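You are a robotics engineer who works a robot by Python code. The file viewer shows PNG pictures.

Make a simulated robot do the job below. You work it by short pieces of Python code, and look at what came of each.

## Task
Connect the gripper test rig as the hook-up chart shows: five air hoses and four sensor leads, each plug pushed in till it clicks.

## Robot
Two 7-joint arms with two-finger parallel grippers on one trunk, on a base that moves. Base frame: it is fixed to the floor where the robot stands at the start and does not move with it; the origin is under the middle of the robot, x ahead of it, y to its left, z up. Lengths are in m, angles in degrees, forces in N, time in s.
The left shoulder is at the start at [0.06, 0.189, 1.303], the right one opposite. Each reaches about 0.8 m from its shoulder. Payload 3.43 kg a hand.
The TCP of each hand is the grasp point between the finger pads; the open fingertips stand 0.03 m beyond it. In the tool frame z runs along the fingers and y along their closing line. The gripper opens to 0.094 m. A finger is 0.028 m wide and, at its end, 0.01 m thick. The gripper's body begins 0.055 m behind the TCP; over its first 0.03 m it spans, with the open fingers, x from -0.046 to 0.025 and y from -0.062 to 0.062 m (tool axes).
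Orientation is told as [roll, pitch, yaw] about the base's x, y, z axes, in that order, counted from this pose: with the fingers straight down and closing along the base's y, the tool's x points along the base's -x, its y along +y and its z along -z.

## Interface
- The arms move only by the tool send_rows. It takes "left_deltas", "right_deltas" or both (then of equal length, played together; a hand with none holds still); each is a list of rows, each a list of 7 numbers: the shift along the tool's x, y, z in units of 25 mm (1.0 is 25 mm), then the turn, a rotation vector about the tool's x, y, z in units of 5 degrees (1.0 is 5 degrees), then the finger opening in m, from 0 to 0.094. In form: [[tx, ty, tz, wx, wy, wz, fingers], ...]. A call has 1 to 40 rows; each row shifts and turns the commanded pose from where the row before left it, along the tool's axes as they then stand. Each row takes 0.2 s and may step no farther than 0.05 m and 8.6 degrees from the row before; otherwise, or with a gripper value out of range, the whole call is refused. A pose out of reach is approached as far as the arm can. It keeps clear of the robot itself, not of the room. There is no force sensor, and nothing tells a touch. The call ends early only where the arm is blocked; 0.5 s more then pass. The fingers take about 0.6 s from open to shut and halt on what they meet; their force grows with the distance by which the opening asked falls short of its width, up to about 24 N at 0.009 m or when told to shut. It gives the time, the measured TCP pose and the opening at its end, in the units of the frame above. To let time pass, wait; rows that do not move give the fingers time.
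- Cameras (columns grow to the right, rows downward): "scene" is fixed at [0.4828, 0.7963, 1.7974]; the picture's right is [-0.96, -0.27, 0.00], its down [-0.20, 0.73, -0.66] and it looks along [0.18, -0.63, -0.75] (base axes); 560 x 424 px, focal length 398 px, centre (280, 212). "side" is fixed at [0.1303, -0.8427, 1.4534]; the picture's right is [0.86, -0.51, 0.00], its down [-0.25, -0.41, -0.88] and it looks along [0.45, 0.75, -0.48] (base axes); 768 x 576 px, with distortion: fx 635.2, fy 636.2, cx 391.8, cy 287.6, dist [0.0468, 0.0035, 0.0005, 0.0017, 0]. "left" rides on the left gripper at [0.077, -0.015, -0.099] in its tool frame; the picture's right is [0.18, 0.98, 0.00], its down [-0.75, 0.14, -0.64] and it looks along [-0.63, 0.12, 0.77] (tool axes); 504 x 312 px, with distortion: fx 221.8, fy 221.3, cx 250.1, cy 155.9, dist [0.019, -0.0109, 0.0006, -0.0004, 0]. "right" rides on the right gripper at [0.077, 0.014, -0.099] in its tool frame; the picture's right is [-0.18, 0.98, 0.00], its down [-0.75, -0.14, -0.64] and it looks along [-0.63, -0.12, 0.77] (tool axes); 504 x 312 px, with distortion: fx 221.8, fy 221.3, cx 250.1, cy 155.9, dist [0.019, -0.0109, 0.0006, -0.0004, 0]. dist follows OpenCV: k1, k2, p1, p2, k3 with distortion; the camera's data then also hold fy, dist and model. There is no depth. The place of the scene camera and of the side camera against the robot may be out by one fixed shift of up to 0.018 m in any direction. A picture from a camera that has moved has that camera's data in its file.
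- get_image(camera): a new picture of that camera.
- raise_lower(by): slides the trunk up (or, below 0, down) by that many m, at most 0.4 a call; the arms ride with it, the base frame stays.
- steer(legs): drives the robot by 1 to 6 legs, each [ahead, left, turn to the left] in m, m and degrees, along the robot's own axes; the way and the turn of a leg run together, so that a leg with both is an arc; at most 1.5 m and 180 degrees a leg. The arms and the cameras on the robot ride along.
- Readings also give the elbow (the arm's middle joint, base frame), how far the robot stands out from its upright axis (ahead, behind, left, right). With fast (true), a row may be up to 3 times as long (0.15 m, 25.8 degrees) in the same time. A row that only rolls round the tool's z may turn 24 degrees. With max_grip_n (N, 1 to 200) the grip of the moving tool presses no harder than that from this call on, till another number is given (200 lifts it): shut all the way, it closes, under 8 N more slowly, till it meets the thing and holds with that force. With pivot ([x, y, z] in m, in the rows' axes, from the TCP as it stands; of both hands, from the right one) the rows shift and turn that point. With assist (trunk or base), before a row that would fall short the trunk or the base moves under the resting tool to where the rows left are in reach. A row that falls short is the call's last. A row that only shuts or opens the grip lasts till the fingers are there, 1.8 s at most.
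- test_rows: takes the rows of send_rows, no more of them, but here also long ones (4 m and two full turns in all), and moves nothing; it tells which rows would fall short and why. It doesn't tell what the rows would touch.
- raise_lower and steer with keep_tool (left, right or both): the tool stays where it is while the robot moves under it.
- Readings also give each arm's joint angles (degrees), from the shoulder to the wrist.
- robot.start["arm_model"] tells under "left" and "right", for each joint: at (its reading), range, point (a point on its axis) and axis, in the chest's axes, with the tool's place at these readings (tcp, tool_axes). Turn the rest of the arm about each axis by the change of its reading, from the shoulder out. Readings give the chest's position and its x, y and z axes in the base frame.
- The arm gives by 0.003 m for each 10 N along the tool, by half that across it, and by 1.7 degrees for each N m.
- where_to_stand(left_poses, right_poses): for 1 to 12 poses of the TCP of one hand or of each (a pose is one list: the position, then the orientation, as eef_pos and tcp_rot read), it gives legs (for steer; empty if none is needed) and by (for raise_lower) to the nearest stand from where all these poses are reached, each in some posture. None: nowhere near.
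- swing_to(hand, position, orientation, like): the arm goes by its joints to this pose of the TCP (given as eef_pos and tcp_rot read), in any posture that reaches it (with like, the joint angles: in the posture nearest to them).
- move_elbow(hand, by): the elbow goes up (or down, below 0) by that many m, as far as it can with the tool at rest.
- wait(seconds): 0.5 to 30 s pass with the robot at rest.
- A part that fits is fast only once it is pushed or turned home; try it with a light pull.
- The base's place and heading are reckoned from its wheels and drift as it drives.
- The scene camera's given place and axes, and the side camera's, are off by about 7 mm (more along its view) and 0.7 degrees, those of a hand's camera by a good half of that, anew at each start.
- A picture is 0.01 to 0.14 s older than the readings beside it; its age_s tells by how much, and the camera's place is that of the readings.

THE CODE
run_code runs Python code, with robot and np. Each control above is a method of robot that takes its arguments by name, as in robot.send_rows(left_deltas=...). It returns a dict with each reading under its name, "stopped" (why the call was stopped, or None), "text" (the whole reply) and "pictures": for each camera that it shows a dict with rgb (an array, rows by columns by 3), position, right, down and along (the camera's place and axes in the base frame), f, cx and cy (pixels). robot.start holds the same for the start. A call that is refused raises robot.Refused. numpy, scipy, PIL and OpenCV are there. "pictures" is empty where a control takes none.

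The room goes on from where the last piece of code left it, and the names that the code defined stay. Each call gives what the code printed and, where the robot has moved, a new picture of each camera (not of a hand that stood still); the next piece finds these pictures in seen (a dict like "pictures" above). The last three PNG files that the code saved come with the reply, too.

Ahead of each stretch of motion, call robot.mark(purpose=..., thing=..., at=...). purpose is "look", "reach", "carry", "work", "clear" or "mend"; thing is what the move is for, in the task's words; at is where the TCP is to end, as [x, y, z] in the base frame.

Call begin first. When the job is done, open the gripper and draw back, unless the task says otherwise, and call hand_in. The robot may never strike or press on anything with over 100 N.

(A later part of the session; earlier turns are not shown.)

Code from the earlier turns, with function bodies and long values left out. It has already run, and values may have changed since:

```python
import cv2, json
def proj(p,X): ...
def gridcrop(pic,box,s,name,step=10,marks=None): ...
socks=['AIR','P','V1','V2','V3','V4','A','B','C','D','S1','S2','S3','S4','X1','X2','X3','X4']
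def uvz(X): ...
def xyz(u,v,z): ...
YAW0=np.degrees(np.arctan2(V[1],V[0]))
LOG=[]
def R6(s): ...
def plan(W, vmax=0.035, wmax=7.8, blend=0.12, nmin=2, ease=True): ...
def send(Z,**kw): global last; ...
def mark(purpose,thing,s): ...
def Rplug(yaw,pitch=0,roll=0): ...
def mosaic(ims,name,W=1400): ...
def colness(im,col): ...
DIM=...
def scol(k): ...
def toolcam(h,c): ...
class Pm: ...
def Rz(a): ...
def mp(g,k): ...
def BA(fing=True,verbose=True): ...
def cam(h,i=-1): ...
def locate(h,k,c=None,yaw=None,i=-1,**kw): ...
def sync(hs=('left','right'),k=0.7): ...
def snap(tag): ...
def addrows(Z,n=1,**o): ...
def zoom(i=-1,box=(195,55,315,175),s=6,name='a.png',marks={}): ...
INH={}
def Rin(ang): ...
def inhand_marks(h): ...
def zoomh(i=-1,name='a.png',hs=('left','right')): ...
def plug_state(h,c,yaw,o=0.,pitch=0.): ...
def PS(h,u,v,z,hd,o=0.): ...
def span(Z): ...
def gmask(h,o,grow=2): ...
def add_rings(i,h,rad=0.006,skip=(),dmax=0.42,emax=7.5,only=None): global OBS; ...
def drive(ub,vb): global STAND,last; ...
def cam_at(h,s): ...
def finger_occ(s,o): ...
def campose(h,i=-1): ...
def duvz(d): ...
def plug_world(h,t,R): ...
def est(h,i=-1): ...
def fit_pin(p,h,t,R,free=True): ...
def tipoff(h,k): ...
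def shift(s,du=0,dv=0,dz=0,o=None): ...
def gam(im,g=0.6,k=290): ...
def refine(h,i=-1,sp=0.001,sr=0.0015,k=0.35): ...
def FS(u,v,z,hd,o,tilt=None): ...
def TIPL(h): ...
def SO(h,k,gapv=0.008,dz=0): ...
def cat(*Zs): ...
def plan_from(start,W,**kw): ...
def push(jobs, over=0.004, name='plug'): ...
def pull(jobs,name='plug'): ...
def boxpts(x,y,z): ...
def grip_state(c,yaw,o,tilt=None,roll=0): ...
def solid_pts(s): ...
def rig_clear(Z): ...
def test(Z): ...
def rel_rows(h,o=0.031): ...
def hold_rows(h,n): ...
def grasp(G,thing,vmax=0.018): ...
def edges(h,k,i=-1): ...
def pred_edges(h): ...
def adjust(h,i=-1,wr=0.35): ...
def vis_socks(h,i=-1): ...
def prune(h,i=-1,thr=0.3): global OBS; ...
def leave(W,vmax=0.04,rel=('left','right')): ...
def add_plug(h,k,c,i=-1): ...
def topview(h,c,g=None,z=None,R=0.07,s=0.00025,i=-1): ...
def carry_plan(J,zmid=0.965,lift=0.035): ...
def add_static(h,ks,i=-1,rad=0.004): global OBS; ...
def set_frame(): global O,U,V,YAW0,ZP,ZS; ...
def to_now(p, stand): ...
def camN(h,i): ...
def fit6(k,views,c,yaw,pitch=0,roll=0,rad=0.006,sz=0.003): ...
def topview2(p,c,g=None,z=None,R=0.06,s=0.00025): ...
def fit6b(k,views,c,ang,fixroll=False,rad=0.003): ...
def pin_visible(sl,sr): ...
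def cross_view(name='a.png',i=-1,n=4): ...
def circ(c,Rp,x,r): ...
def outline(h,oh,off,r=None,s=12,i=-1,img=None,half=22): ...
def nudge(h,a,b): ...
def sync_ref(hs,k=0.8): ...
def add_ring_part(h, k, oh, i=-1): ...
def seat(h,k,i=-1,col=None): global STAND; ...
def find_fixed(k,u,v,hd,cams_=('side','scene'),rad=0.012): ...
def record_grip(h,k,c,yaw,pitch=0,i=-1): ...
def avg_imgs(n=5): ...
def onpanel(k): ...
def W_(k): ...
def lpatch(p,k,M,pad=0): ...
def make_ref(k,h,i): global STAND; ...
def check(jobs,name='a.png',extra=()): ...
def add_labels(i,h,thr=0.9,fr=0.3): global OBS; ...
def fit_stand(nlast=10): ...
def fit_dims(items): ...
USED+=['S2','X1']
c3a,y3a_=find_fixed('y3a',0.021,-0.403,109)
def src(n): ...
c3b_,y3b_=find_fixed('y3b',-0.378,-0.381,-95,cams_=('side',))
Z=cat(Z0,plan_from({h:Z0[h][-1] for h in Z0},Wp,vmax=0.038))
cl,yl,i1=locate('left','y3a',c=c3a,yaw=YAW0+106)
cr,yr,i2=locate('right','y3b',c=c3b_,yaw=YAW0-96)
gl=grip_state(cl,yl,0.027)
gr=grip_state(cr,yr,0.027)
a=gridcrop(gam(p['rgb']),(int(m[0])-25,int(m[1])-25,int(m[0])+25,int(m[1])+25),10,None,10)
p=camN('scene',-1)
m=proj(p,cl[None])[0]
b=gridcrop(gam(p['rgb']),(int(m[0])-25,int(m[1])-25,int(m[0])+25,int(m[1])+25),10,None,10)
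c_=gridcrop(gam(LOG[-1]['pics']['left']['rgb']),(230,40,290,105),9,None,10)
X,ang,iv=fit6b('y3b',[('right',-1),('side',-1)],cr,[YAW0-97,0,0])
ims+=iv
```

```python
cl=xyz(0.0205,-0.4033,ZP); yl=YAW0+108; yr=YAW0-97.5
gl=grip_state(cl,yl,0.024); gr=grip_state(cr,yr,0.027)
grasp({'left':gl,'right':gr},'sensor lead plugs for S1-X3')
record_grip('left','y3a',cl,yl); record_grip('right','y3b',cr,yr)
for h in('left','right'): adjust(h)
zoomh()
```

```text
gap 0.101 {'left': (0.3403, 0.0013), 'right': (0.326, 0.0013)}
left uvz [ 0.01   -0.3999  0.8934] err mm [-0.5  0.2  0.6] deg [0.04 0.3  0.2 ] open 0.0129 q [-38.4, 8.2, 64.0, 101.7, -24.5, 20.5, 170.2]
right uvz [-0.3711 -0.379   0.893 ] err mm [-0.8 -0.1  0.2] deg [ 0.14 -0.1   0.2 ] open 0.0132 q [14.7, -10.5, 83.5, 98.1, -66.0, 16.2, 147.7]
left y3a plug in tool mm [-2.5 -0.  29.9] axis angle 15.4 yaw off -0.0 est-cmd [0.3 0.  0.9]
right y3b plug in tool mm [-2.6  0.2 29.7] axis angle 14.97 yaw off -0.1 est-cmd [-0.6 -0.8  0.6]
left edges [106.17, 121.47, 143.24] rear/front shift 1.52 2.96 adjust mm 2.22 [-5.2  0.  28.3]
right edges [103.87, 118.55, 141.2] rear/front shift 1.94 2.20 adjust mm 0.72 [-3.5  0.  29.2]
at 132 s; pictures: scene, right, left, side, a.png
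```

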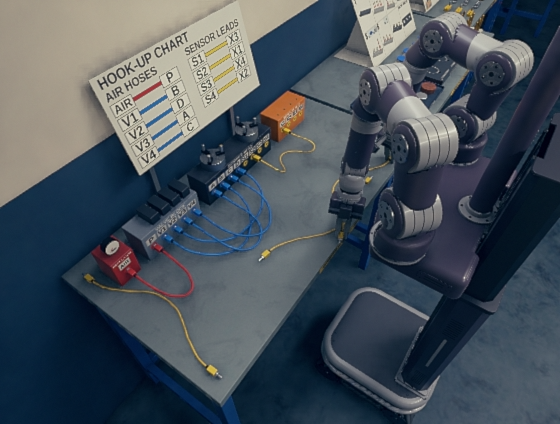

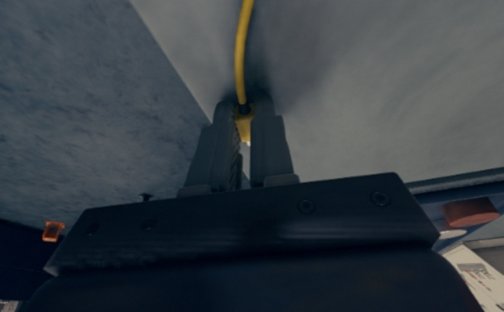

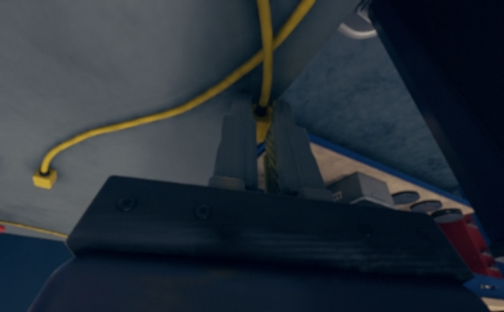

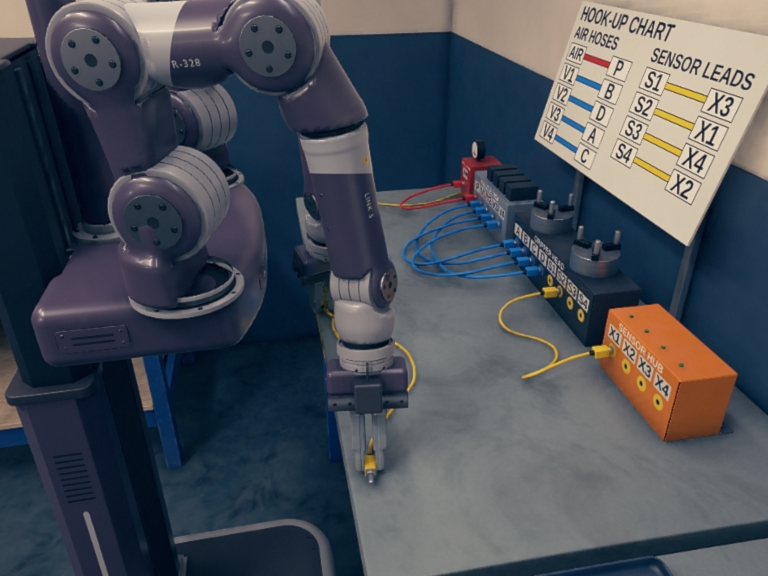

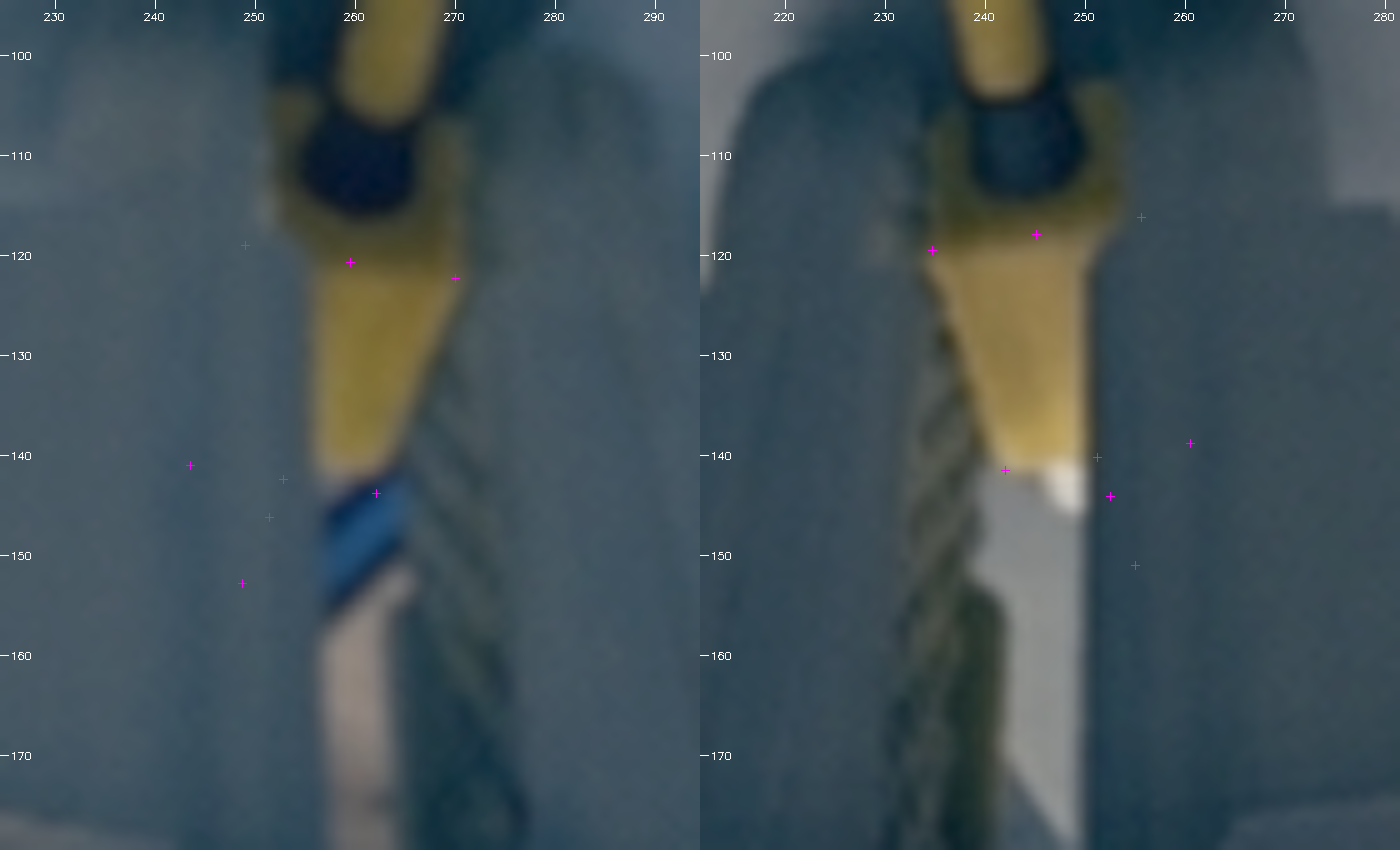

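```python
record_grip('left','y3a',cl,yl); adjust('left',wr=1.0)
for h in('left','right'): nudge(h,-0.5,0.6); print(h,INH[h]['g']*1000,INH[h]['ang'])
J={'left':'S1','right':'X3'}
Wp=carry_plan(J,zmid=0.99,lift=0.05)
Z=plan(Wp,vmax=0.035); addrows(Z,1); test(Z); print(span(Z))
for h in Z:
    print(h); print(np.array([np.r_[uvz(s[:3]+R6(s)@INH[h]['g']),s[3]-YAW0] for s in Z[h]]).round(3))
```

```text
left y3a plug in tool mm [-2.5 -0.  29.9] axis angle 15.4 yaw off -0.0 est-cmd [0.3 0.  0.9]
left edges [106.17, 121.47, 143.24] rear/front shift 1.52 2.96 adjust mm 1.77 [-4.7  0.  28.7]
left [-4.3664  0.     27.9497] 15.395050908410742
right [-3.1465  0.     28.4418] 14.965332826427543
rows 18 gap 0.072 rig/table {'left': (0.0269, 0.0171), 'right': (0.0258, 0.0171)} every row is in reach
[0.404 0.403 0.396 0.389 0.383 0.377 0.372 0.368 0.364 0.362 0.361 0.36  0.36  0.36  0.36  0.36  0.36  0.36 ]
left
[[  0.021  -0.404   0.883 107.998]
 [  0.021  -0.401   0.912 107.155]
 [  0.017  -0.377   0.928  99.64 ]
 [  0.013  -0.352   0.939  91.841]
 [  0.009  -0.327   0.949  84.041]
 [  0.005  -0.302   0.96   76.242]
 [ -0.     -0.278   0.97   68.443]
 [ -0.005  -0.253   0.981  60.643]
 [ -0.01   -0.227   0.987  52.844]
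 [ -0.014  -0.2     0.98   45.044]
 [ -0.018  -0.172   0.97   37.245]
 [ -0.023  -0.144   0.961  29.445]
 [ -0.027  -0.116   0.952  21.646]
 [ -0.032  -0.089   0.943  13.846]
 [ -0.036  -0.062   0.933   6.047]
 [ -0.039  -0.044   0.914   1.572]
 [ -0.04   -0.037   0.904   0.   ]
 [ -0.04   -0.037   0.904   0.   ]]
right
[[ -0.381  -0.38    0.882 -97.499]
 [ -0.38   -0.378   0.911 -96.737]
 [ -0.378  -0.355   0.928 -89.953]
 [ -0.375  -0.332   0.938 -82.912]
 [ -0.372  -0.309   0.949 -75.871]
 [ -0.369  -0.286   0.96  -68.83 ]
 [ -0.366  -0.263   0.97  -61.788]
 [ -0.363  -0.24    0.981 -54.747]
 [ -0.36   -0.216   0.987 -47.706]
 [ -0.357  -0.19    0.98  -40.665]
 [ -0.354  -0.164   0.97  -33.624]
 [ -0.351  -0.138   0.961 -26.582]
 [ -0.348  -0.113   0.952 -19.541]
 [ -0.345  -0.087   0.943 -12.5  ]
 [ -0.342  -0.061   0.933  -5.459]
 [ -0.34   -0.044   0.914  -1.419]
 [ -0.34   -0.037   0.904   0.   ]
 [ -0.34   -0.037   0.904   0.   ]]
at 132 s; pictures: scene, side
```

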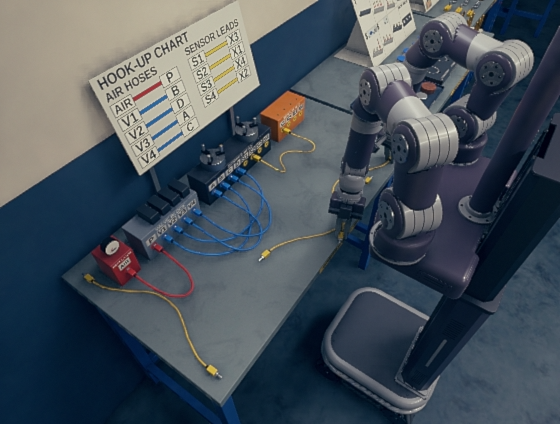

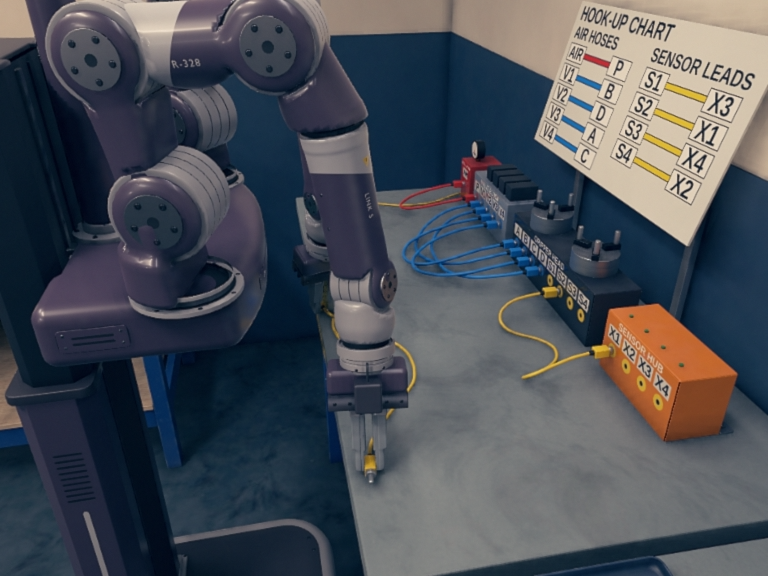

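```python
mark('carry','sensor lead to S1 and X3',Z['left'][-1]); send(Z); snap('so S1 X3')
oo=check(J)
```

```text
left uvz [-0.0404 -0.0477  0.9295] err mm [-0.5  0.7 -0.1] deg [-0.26  0.1  -0.1 ] open 0.0129 q [-17.8, 51.6, 21.9, 63.1, -9.5, 28.8, 25.4]
right uvz [-0.3405 -0.0474  0.9323] err mm [-0.8 -0.2  1.9] deg [-0.26  0.23 -0.  ] open 0.0132 q [9.1, 54.9, 7.3, 80.1, 5.9, 22.6, -13.9]
53 left S3(0.7,-0.8|9.2) S4(0.7,-0.7|9.3)
53 left labels A(1.3,0.1|0.98) B(1.0,0.1|0.98) S2(0.1,0.1|0.98) S3(0.0,0.0|0.99) S4(0.0,0.1|0.99)
  resid px [0.07 0.03 0.02 0.01 0.01 0.04 0.05]
left tip-S1 [ 0.4 -6.1 -0.9] axis [-0.25  0.1 ] vs cmd [ 0.6  1.8 -1. ]
  slip px [-0.23  0.29]
53 right X2(-0.7,0.0|3.9)
53 right labels X2(-0.3,-0.0|0.94)
right tip-X3 [-0.9 -8.6  2.5] axis [-0.32  0.2 ] vs cmd [-0.7 -0.7  2.3]
  slip px [ 0.02 -0.72]
at 136 s; pictures: scene, right, left, side, a.png
```

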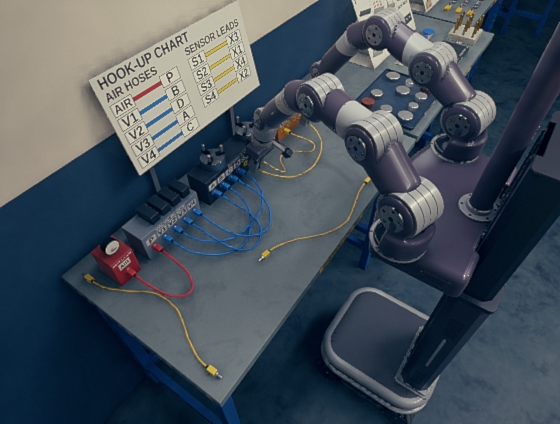

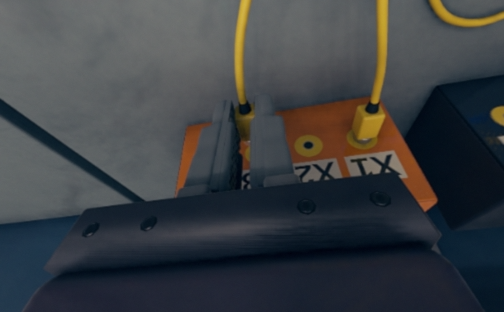

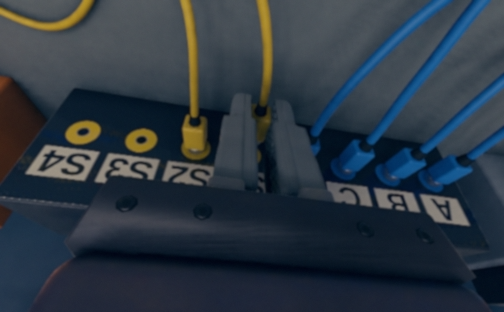

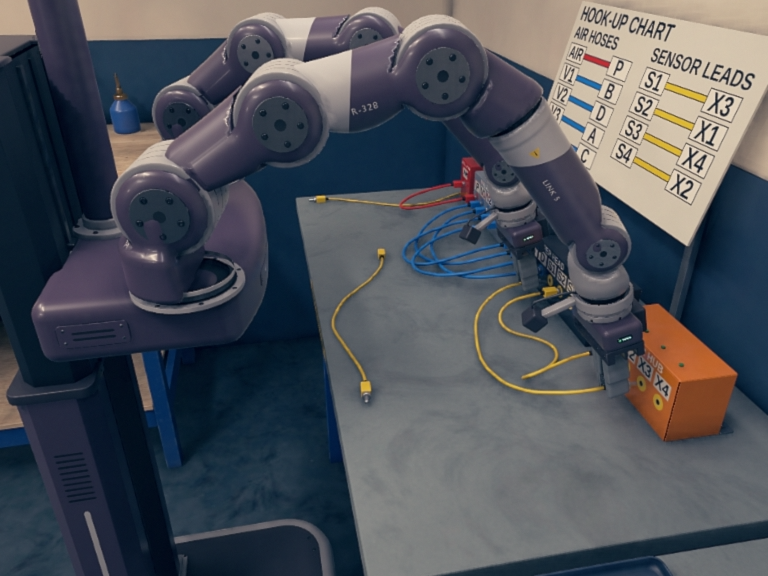

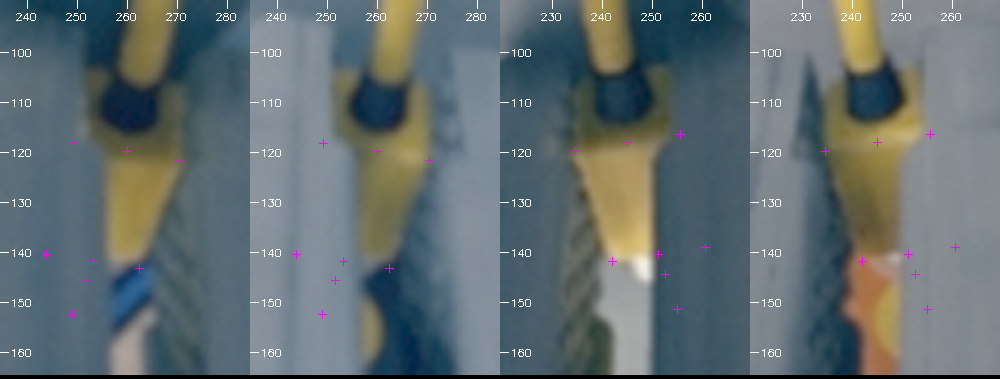

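```python
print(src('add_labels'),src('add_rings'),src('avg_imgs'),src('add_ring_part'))
def sideview(h,k,img=None,s=16,half=20):
    p=camN('side',-1); _,t,R=refine(h); c,Rp=plug_world(h,t,R); d=DIM['y']; L=TIPL(h); r=d['rp']
    m=proj(p,np.vstack([circ(c,Rp,L,r-0.0006),circ(c,Rp,L-0.0008,r),circ(c,Rp,L-d['lp'],r)])); m0=proj(p,W_(k)[None])[0]; u0=int(m0[0]-half-4); v0=int(m0[1]-half)
    im=gridcrop(gam(p['rgb'] if img is None else img,0.8,340),(u0,v0,u0+2*half,v0+2*half),s,None,10)
    cv2.polylines(im,[cv2.convexHull(np.round((m-[u0,v0]+.5)*s).astype(np.int32))],True,(255,0,255),1)
    for kk in socks:
        q=proj(p,circ(W_(kk),Rplug(YAW0),0,0.0095)); cv2.polylines(im,[np.round((q-[u0,v0]+.5)*s).astype(np.int32)],True,(0,255,255),1)
    return im
mosaic([sideview('left','S1'),sideview('right','X3')],'a.png',1400)
```

```text
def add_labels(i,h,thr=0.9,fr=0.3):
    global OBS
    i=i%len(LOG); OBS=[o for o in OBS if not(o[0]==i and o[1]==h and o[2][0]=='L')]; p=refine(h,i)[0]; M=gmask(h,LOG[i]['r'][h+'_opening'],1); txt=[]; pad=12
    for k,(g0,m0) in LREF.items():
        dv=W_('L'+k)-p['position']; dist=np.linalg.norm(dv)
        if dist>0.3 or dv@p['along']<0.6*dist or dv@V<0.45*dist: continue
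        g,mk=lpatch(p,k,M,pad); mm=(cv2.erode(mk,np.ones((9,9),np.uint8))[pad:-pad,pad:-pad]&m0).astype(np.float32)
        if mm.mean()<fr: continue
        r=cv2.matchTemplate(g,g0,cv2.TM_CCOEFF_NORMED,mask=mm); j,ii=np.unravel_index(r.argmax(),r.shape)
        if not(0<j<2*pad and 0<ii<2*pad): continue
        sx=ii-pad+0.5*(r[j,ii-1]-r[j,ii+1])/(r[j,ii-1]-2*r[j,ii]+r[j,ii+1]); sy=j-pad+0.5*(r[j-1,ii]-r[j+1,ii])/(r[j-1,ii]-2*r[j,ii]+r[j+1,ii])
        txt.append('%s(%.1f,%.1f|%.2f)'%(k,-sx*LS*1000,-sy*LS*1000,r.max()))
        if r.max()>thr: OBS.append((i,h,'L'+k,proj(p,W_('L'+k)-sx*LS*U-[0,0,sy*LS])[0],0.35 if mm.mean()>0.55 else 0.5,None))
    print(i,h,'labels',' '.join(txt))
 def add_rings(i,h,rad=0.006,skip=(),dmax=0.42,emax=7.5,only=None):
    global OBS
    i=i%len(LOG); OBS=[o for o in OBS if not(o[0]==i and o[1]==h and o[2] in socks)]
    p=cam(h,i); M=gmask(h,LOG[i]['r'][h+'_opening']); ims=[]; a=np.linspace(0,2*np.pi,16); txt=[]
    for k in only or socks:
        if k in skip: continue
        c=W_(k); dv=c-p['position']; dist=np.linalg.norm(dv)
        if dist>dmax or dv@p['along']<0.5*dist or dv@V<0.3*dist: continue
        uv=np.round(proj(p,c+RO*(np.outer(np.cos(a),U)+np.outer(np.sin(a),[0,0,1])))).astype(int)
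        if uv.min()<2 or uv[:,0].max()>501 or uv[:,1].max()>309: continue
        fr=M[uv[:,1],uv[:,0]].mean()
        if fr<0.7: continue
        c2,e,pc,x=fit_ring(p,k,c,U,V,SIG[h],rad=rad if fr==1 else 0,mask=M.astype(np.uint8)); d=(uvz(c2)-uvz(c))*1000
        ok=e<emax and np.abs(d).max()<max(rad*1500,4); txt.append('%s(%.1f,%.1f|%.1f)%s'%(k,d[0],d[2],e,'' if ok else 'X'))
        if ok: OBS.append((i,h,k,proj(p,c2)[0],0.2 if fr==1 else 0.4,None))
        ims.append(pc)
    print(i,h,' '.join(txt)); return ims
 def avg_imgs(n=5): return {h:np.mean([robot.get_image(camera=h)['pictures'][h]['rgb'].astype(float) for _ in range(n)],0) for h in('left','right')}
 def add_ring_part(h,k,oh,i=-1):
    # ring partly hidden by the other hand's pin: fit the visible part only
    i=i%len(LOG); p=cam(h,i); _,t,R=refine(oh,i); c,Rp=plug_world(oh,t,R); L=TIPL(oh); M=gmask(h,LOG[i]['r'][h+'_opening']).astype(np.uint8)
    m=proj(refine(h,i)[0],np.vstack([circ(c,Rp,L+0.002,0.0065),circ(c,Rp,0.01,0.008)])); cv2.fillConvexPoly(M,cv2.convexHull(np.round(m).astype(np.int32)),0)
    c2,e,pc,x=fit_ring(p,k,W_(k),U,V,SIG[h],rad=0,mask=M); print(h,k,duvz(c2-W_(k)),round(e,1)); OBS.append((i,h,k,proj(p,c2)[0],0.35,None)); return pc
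at 136 s; pictures: a.png
```

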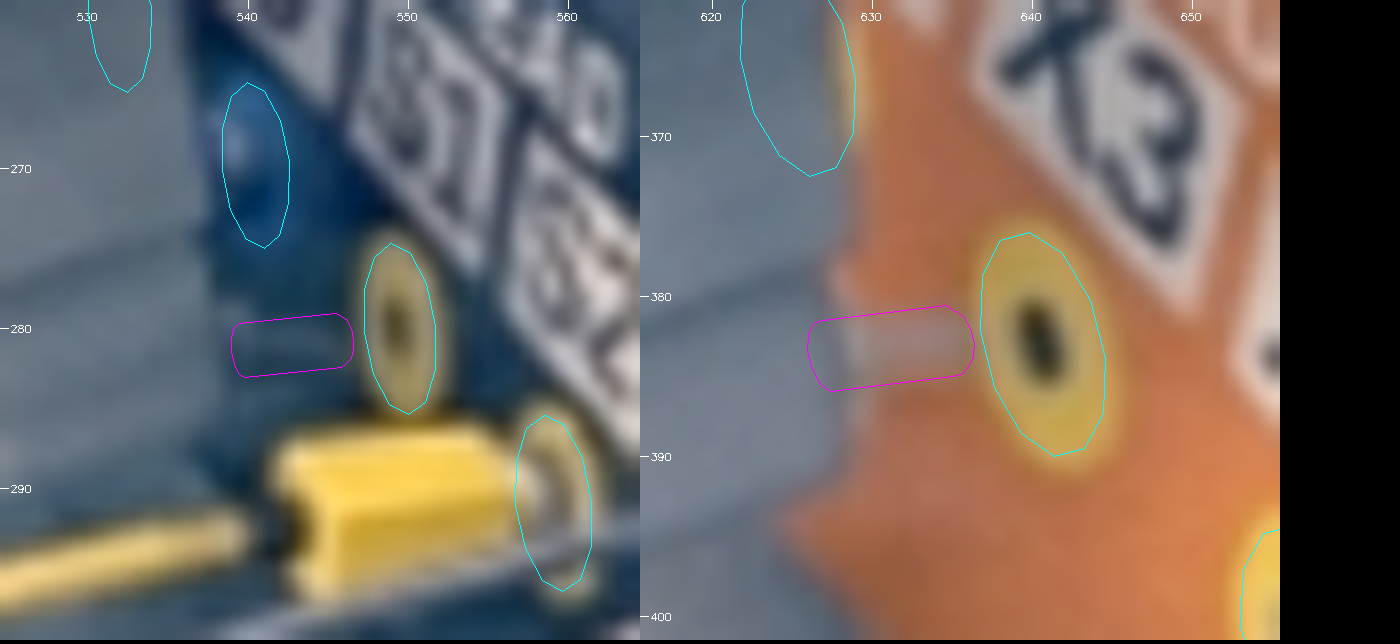

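```python
def avg_cam(c,n=10): return np.mean([robot.get_image(camera=c)['pictures'][c]['rgb'].astype(float) for _ in range(n)],0)
A=avg_cam('side',12)
def stretch(A,h,k,half=14):
    p=camN('side',-1); m0=proj(p,W_(k)[None])[0]; u0=int(m0[0]-12); v0=int(m0[1]-5); r=A[v0:v0+10,u0:u0+9]
    lo=np.percentile(r,1,axis=(0,1)); hi=np.percentile(r,99,axis=(0,1)); return np.clip((A-lo)/(hi-lo+8)*200+15,0,255)
mosaic([sideview('left','S1',stretch(A,'left','S1'),s=22,half=14),sideview('right','X3',stretch(A,'right','X3'),s=22,half=14)],'a.png',1400)
```

```text
at 136 s; pictures: a.png
```

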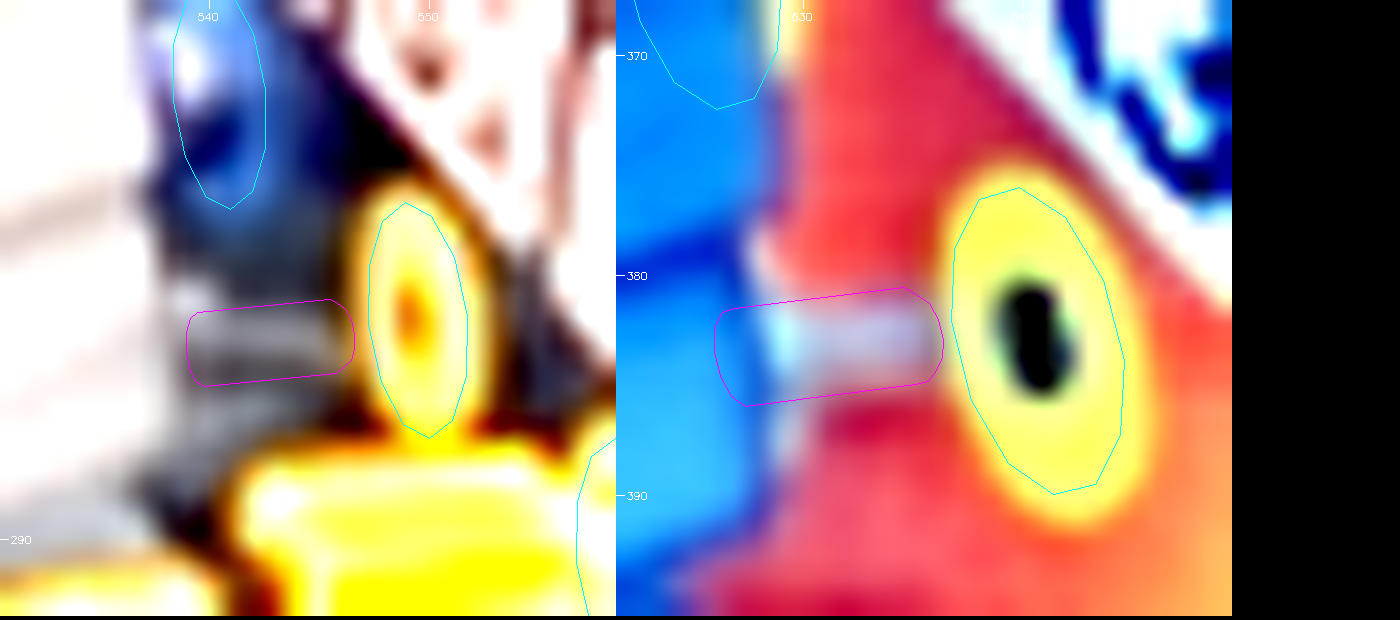

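```python
push({h:(J[h],oo[h]) for h in J},over=0.005,name='sensor lead plugs')
oo=check(J)
```

```text
left uvz [-0.0395 -0.0296  0.9322] err mm [0.9 0.4 1.7] deg [-0.16  0.   -0.1 ] open 0.0129 q [-17.3, 55.8, 18.9, 58.2, -8.2, 32.5, 23.4]
right uvz [-0.3398 -0.0272  0.9299] err mm [-1.  -1.   1.9] deg [-0.26 -0.27 -0.  ] open 0.0132 q [8.6, 59.7, 5.0, 73.3, 4.6, 27.5, -12.0]
54 left S3(-0.1,0.8|8.1) S4(-0.2,0.9|8.7)
54 left labels A(0.6,0.1|0.98) B(0.5,0.0|0.99) C(0.4,0.1|0.97) S2(0.1,0.0|0.98) S3(0.0,-0.0|0.99) S4(0.0,0.1|0.99)
  resid px [0.05 0.04 0.02 0.02 0.06 0.03 0.05 0.05]
left tip-S1 [ 0.1 10.2  0.8] axis [-0.13  0.04] vs cmd [ 0.6 -0.3 -0.1]
  slip px [-0.89 -0.47]
54 right X2(-0.0,-3.2|6.1)
54 right labels X2(-0.2,-0.1|0.93)
right tip-X3 [ 0.1 10.9 -0.1] axis [-0.39 -0.32] vs cmd [-0.5 -1.8  2.6]
  slip px [-0.05 -0.51]
at 138 s; pictures: scene, right, left, side, a.png
```

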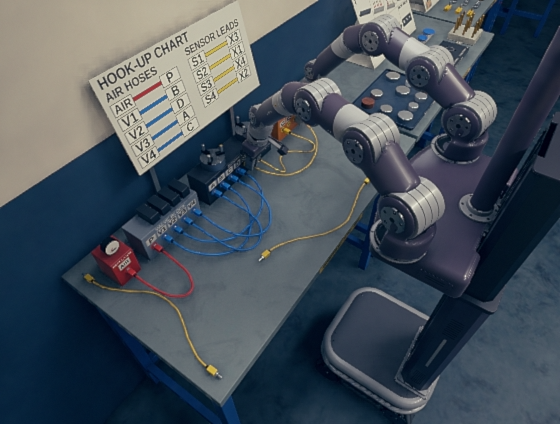

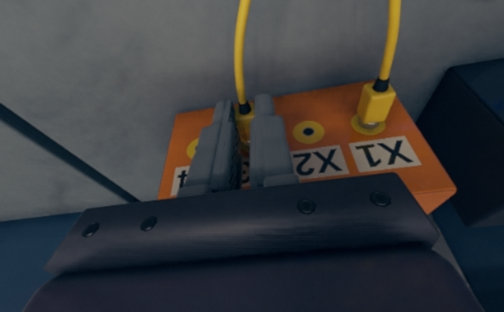

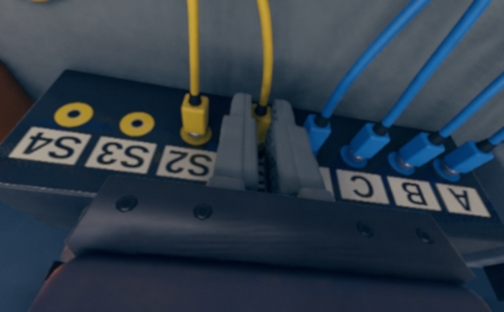

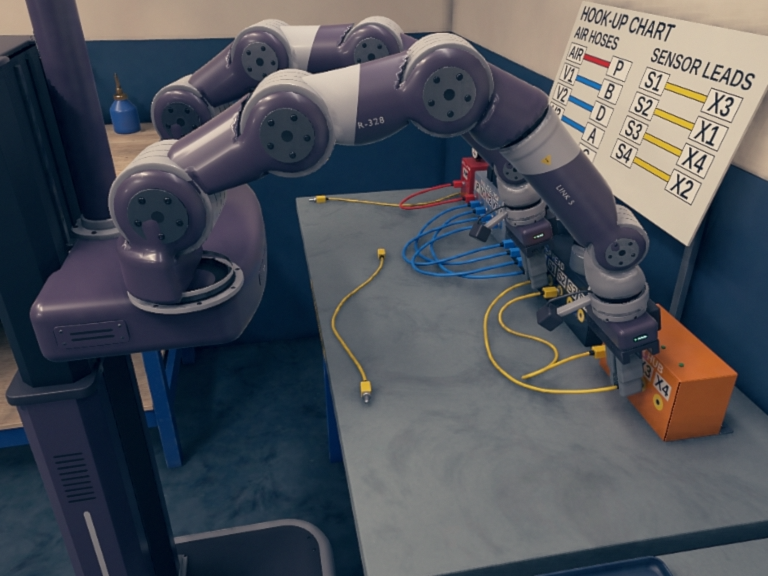

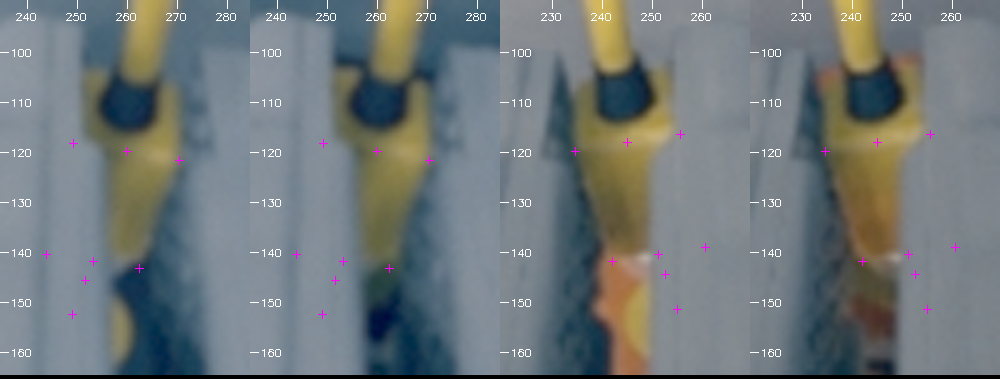

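```python
pull(J,'sensor lead plug')
oo=check(J)
```

```text
left uvz [-0.0394 -0.0326  0.9308] err mm [0.9 3.4 0.3] deg [-0.16  0.3   0.  ] open 0.014 q [-17.4, 53.8, 20.3, 60.4, -8.9, 30.5, 24.2]
right uvz [-0.3399 -0.0291  0.9295] err mm [-1.1  3.2  1.5] deg [0.04 0.33 0.1 ] open 0.014 q [8.8, 58.1, 6.0, 75.4, 5.5, 25.2, -13.2]
55 left S3(1.3,0.0|7.7) S4(1.7,0.1|8.4)
55 left labels A(0.9,0.1|0.98) B(0.6,0.0|0.99) C(0.5,0.1|0.98) S2(0.1,0.0|0.98) S3(-0.0,0.0|0.99) S4(0.0,0.1|0.99)
  resid px [0.06 0.04 0.01 0.02 0.05 0.02 0.04 0.05]
left tip-S1 [ 0.2  8.  -0.3] axis [-0.28  0.43] vs cmd [ 0.9  3.4 -1.5]
  slip px [1.12 1.66]
55 right X2(-0.1,0.1|5.7)
55 right labels X2(-0.2,0.0|0.92)
right tip-X3 [-0.1 10.1 -1. ] axis [-0.22  0.41] vs cmd [-0.8  2.9  1.2]
  slip px [1.55 1.13]
at 139 s; pictures: scene, side, a.png
```

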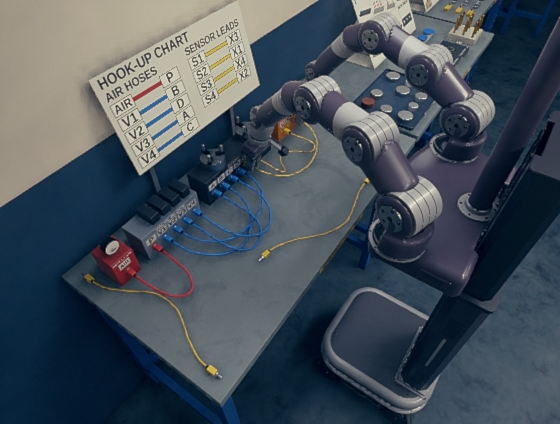

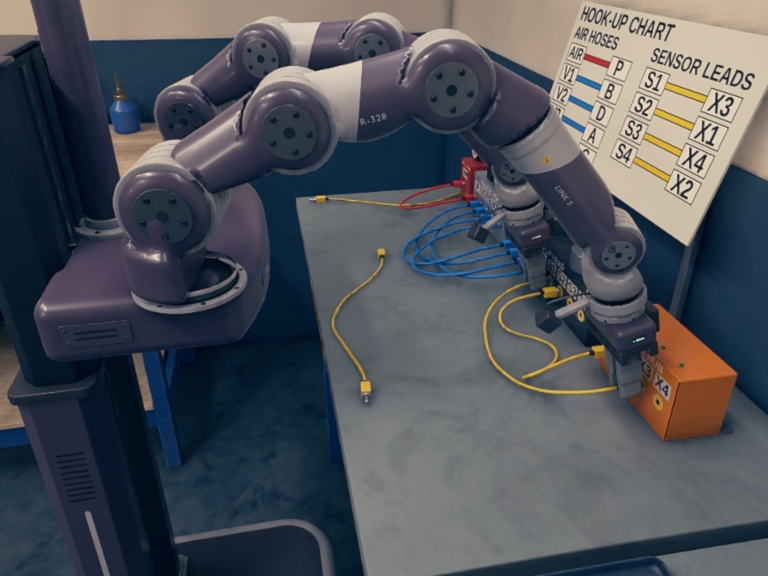

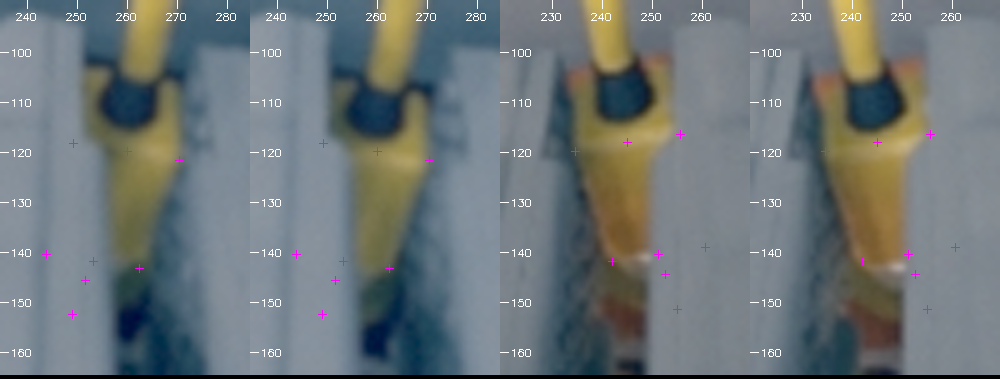

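```python
USED+=['S1','X3']
c2a_,y2a_=find_fixed('y2a',0.2005,-0.259,79); c2b_,y2b_=find_fixed('y2b',-0.232,-0.361,-90,cams_=('side',))
ua,va,_=uvz(c2a_); ub,vb,_=uvz(c2b_)
Wp={'left':[FS(0.08,-0.16,0.965,40,0.031),FS(ua,va,ZP+0.058,y2a_-YAW0,0.031)],
    'right':[FS(-0.30,-0.20,0.965,-46,0.031),FS(ub,vb,ZP+0.058,y2b_-YAW0,0.031)]}
Z=leave(Wp,vmax=0.04); addrows(Z,1); test(Z)
```

```text
y2a side [ 0.1998 -0.2588  0.8651] 82 6.3
y2a scene [ 0.2015 -0.2588  0.8651] 82 8.0
y2b side [-0.2327 -0.3624  0.8651] -94 8.5
rows 18 gap 0.124 rig/table {'left': (0.0145, 0.0389), 'right': (0.0109, 0.0364)} every row is in reach
at 139 s; pictures: scene, side
```

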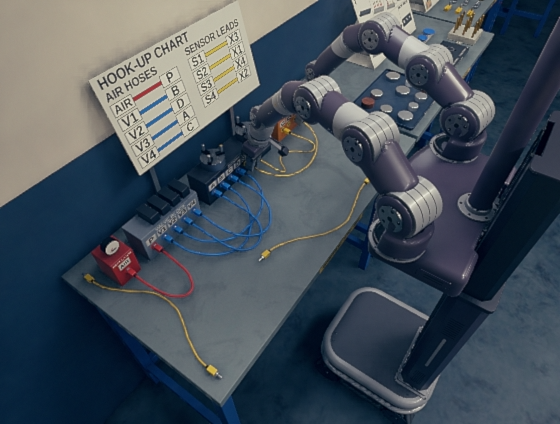

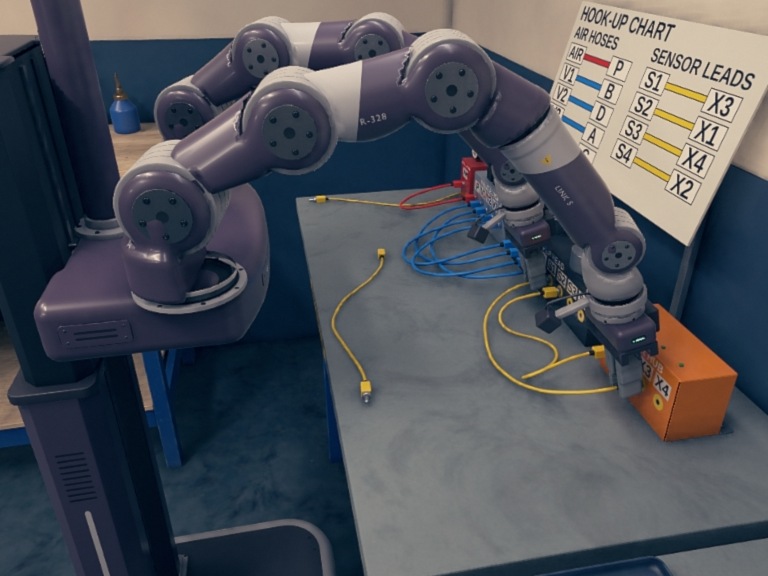

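```python
Za={h:Z[h][:3] for h in Z}; 
mark('reach','sensor lead for S3-X4',Z['left'][-1]); send(Z,max_grip_n=200); snap('over y2')
cl,yl,i1=locate('left','y2a',c=c2a_,yaw=y2a_)
cr,yr,i2=locate('right','y2b',c=c2b_,yaw=y2b_)
gl=grip_state(cl,yl,0.027); gr=grip_state(cr,yr,0.027)
mosaic([i1,i2,topview('left',cl,gl),topview('right',cr,gr)],'a.png',1200)
X,ang,iv=fit6b('y2a',[('left',-1),('side',-1),('scene',-1)],cl,[yl,0,0])
X,ang,iv=fit6b('y2b',[('right',-1),('side',-1)],cr,[yr,0,0])
```

```text
left uvz [ 0.1904 -0.2607  0.9515] err mm [ 0.2 -0.4  0.7] deg [-0.02 -0.    0.3 ] open 0.0308 q [4.5, 7.8, 55.5, 95.0, -39.3, 23.6, 113.9]
right uvz [-0.2216 -0.3617  0.9518] err mm [ 0.6 -0.   1. ] deg [0.12 0.1  0.1 ] open 0.0309 q [-23.9, -2.6, 59.7, 110.4, -35.7, 23.4, 151.7]
left y2a [ 0.1996 -0.2589  0.8651] head 83.6 rms 6.5
right y2b [-0.2319 -0.3637  0.8651] head -95.6 rms 8.6
y2a [('left', -1), ('side', -1), ('scene', -1)] head 82.9 pitch 2.7 roll -3.6 centre [ 0.2004 -0.2568  0.8632] above flat -2.0 [0.0021 0.002  0.0001] rms 6.8
y2b [('right', -1), ('side', -1)] head -94.7 pitch 1.8 roll 2.7 centre [-0.2328 -0.3629  0.8646] above flat -0.6 [0.0007 0.0007] rms 8.4
at 143 s; pictures: scene, right, left, side, a.png
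```

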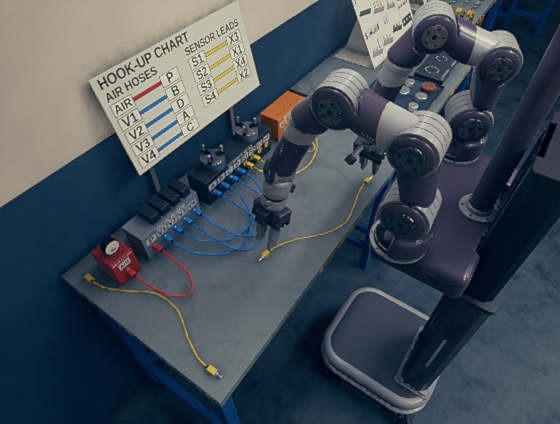

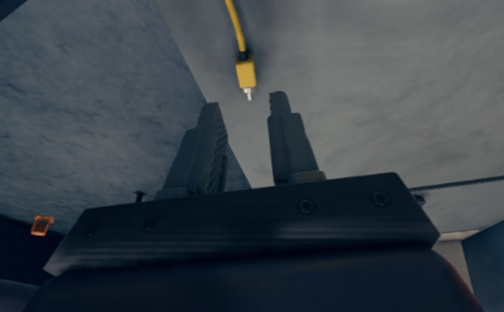

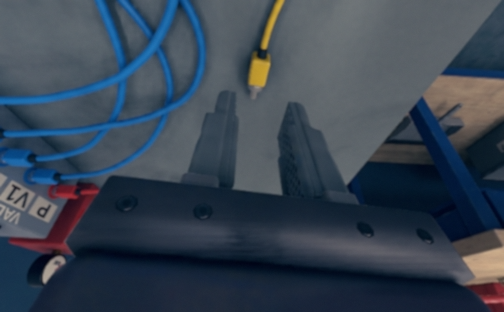

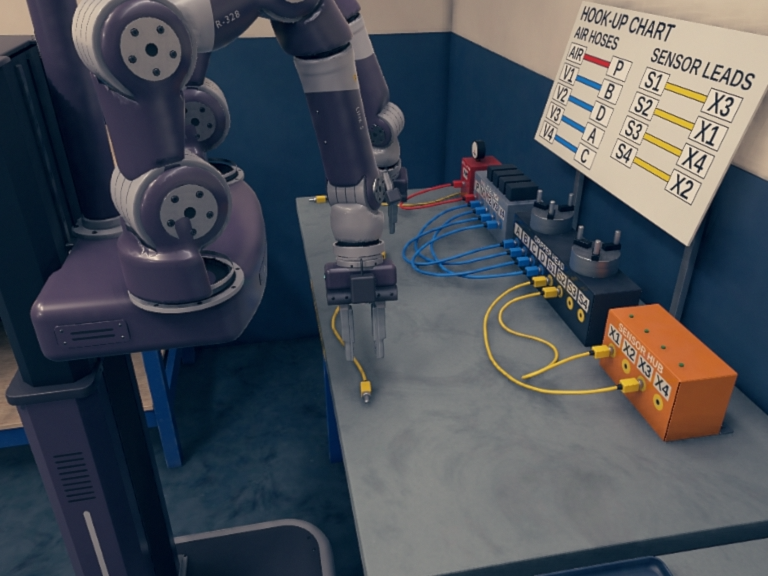

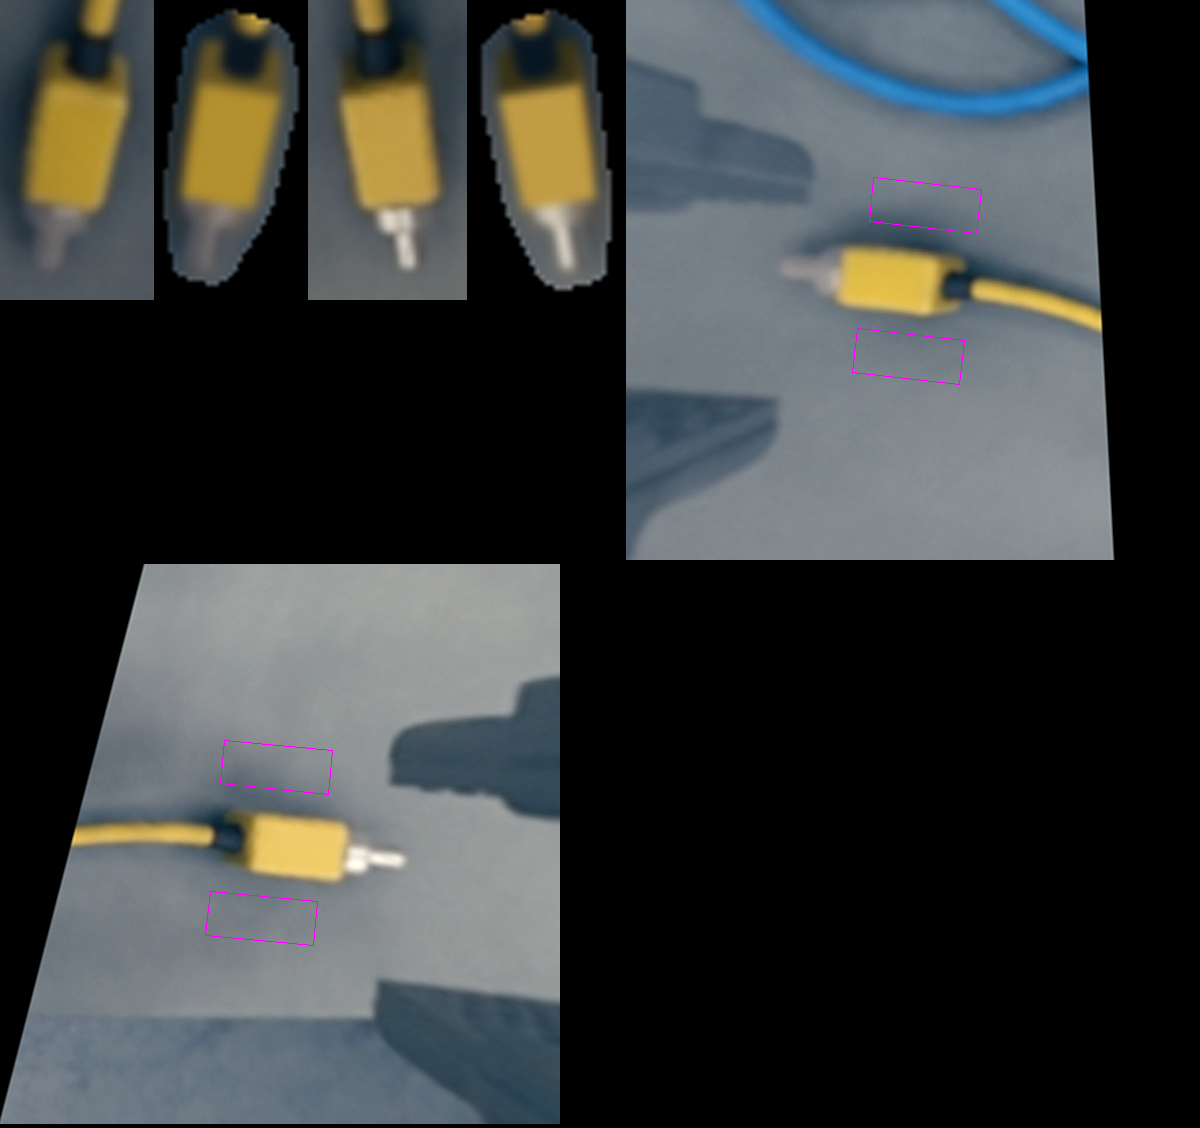

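```python
yl=YAW0+83; yr=YAW0-95
gl=grip_state(cl,yl,0.027); gr=grip_state(cr,yr,0.027)
grasp({'left':gl,'right':gr},'sensor lead plugs for S3-X4')
record_grip('left','y2a',cl,yl); record_grip('right','y2b',cr,yr)
for h in('left','right'): adjust(h)
zoomh()
```

```text
gap 0.144 {'left': (0.2115, 0.0013), 'right': (0.3117, 0.0013)}
left uvz [ 0.1901 -0.2586  0.8931] err mm [1.  1.6 0.3] deg [-0.06 -0.2   0.1 ] open 0.0131 q [4.4, 13.1, 64.1, 85.6, -46.7, 20.2, 122.9]
right uvz [-0.2231 -0.3616  0.8922] err mm [-1.6  1.2 -0.6] deg [ 0.04 -0.    0.  ] open 0.0129 q [-23.2, 2.2, 71.4, 98.7, -42.5, 19.8, 159.9]
left y2a plug in tool mm [-2.6 -0.1 29.5] axis angle 14.79 yaw off 0.1 est-cmd [0.9 0.1 0.3]
right y2b plug in tool mm [-2.2 -1.1 29.5] axis angle 15.08 yaw off 0.1 est-cmd [-1.6  2.1  0.4]
left edges [103.92, 114.43, 140.31] rear/front shift -0.73 0.03 adjust mm 0.67 [-3.4  0.  29. ]
right edges [102.31, 116.91, 139.72] rear/front shift 0.38 0.72 adjust mm 0.17 [-2.4  0.  29.4]
at 145 s; pictures: scene, right, left, side, a.png
```

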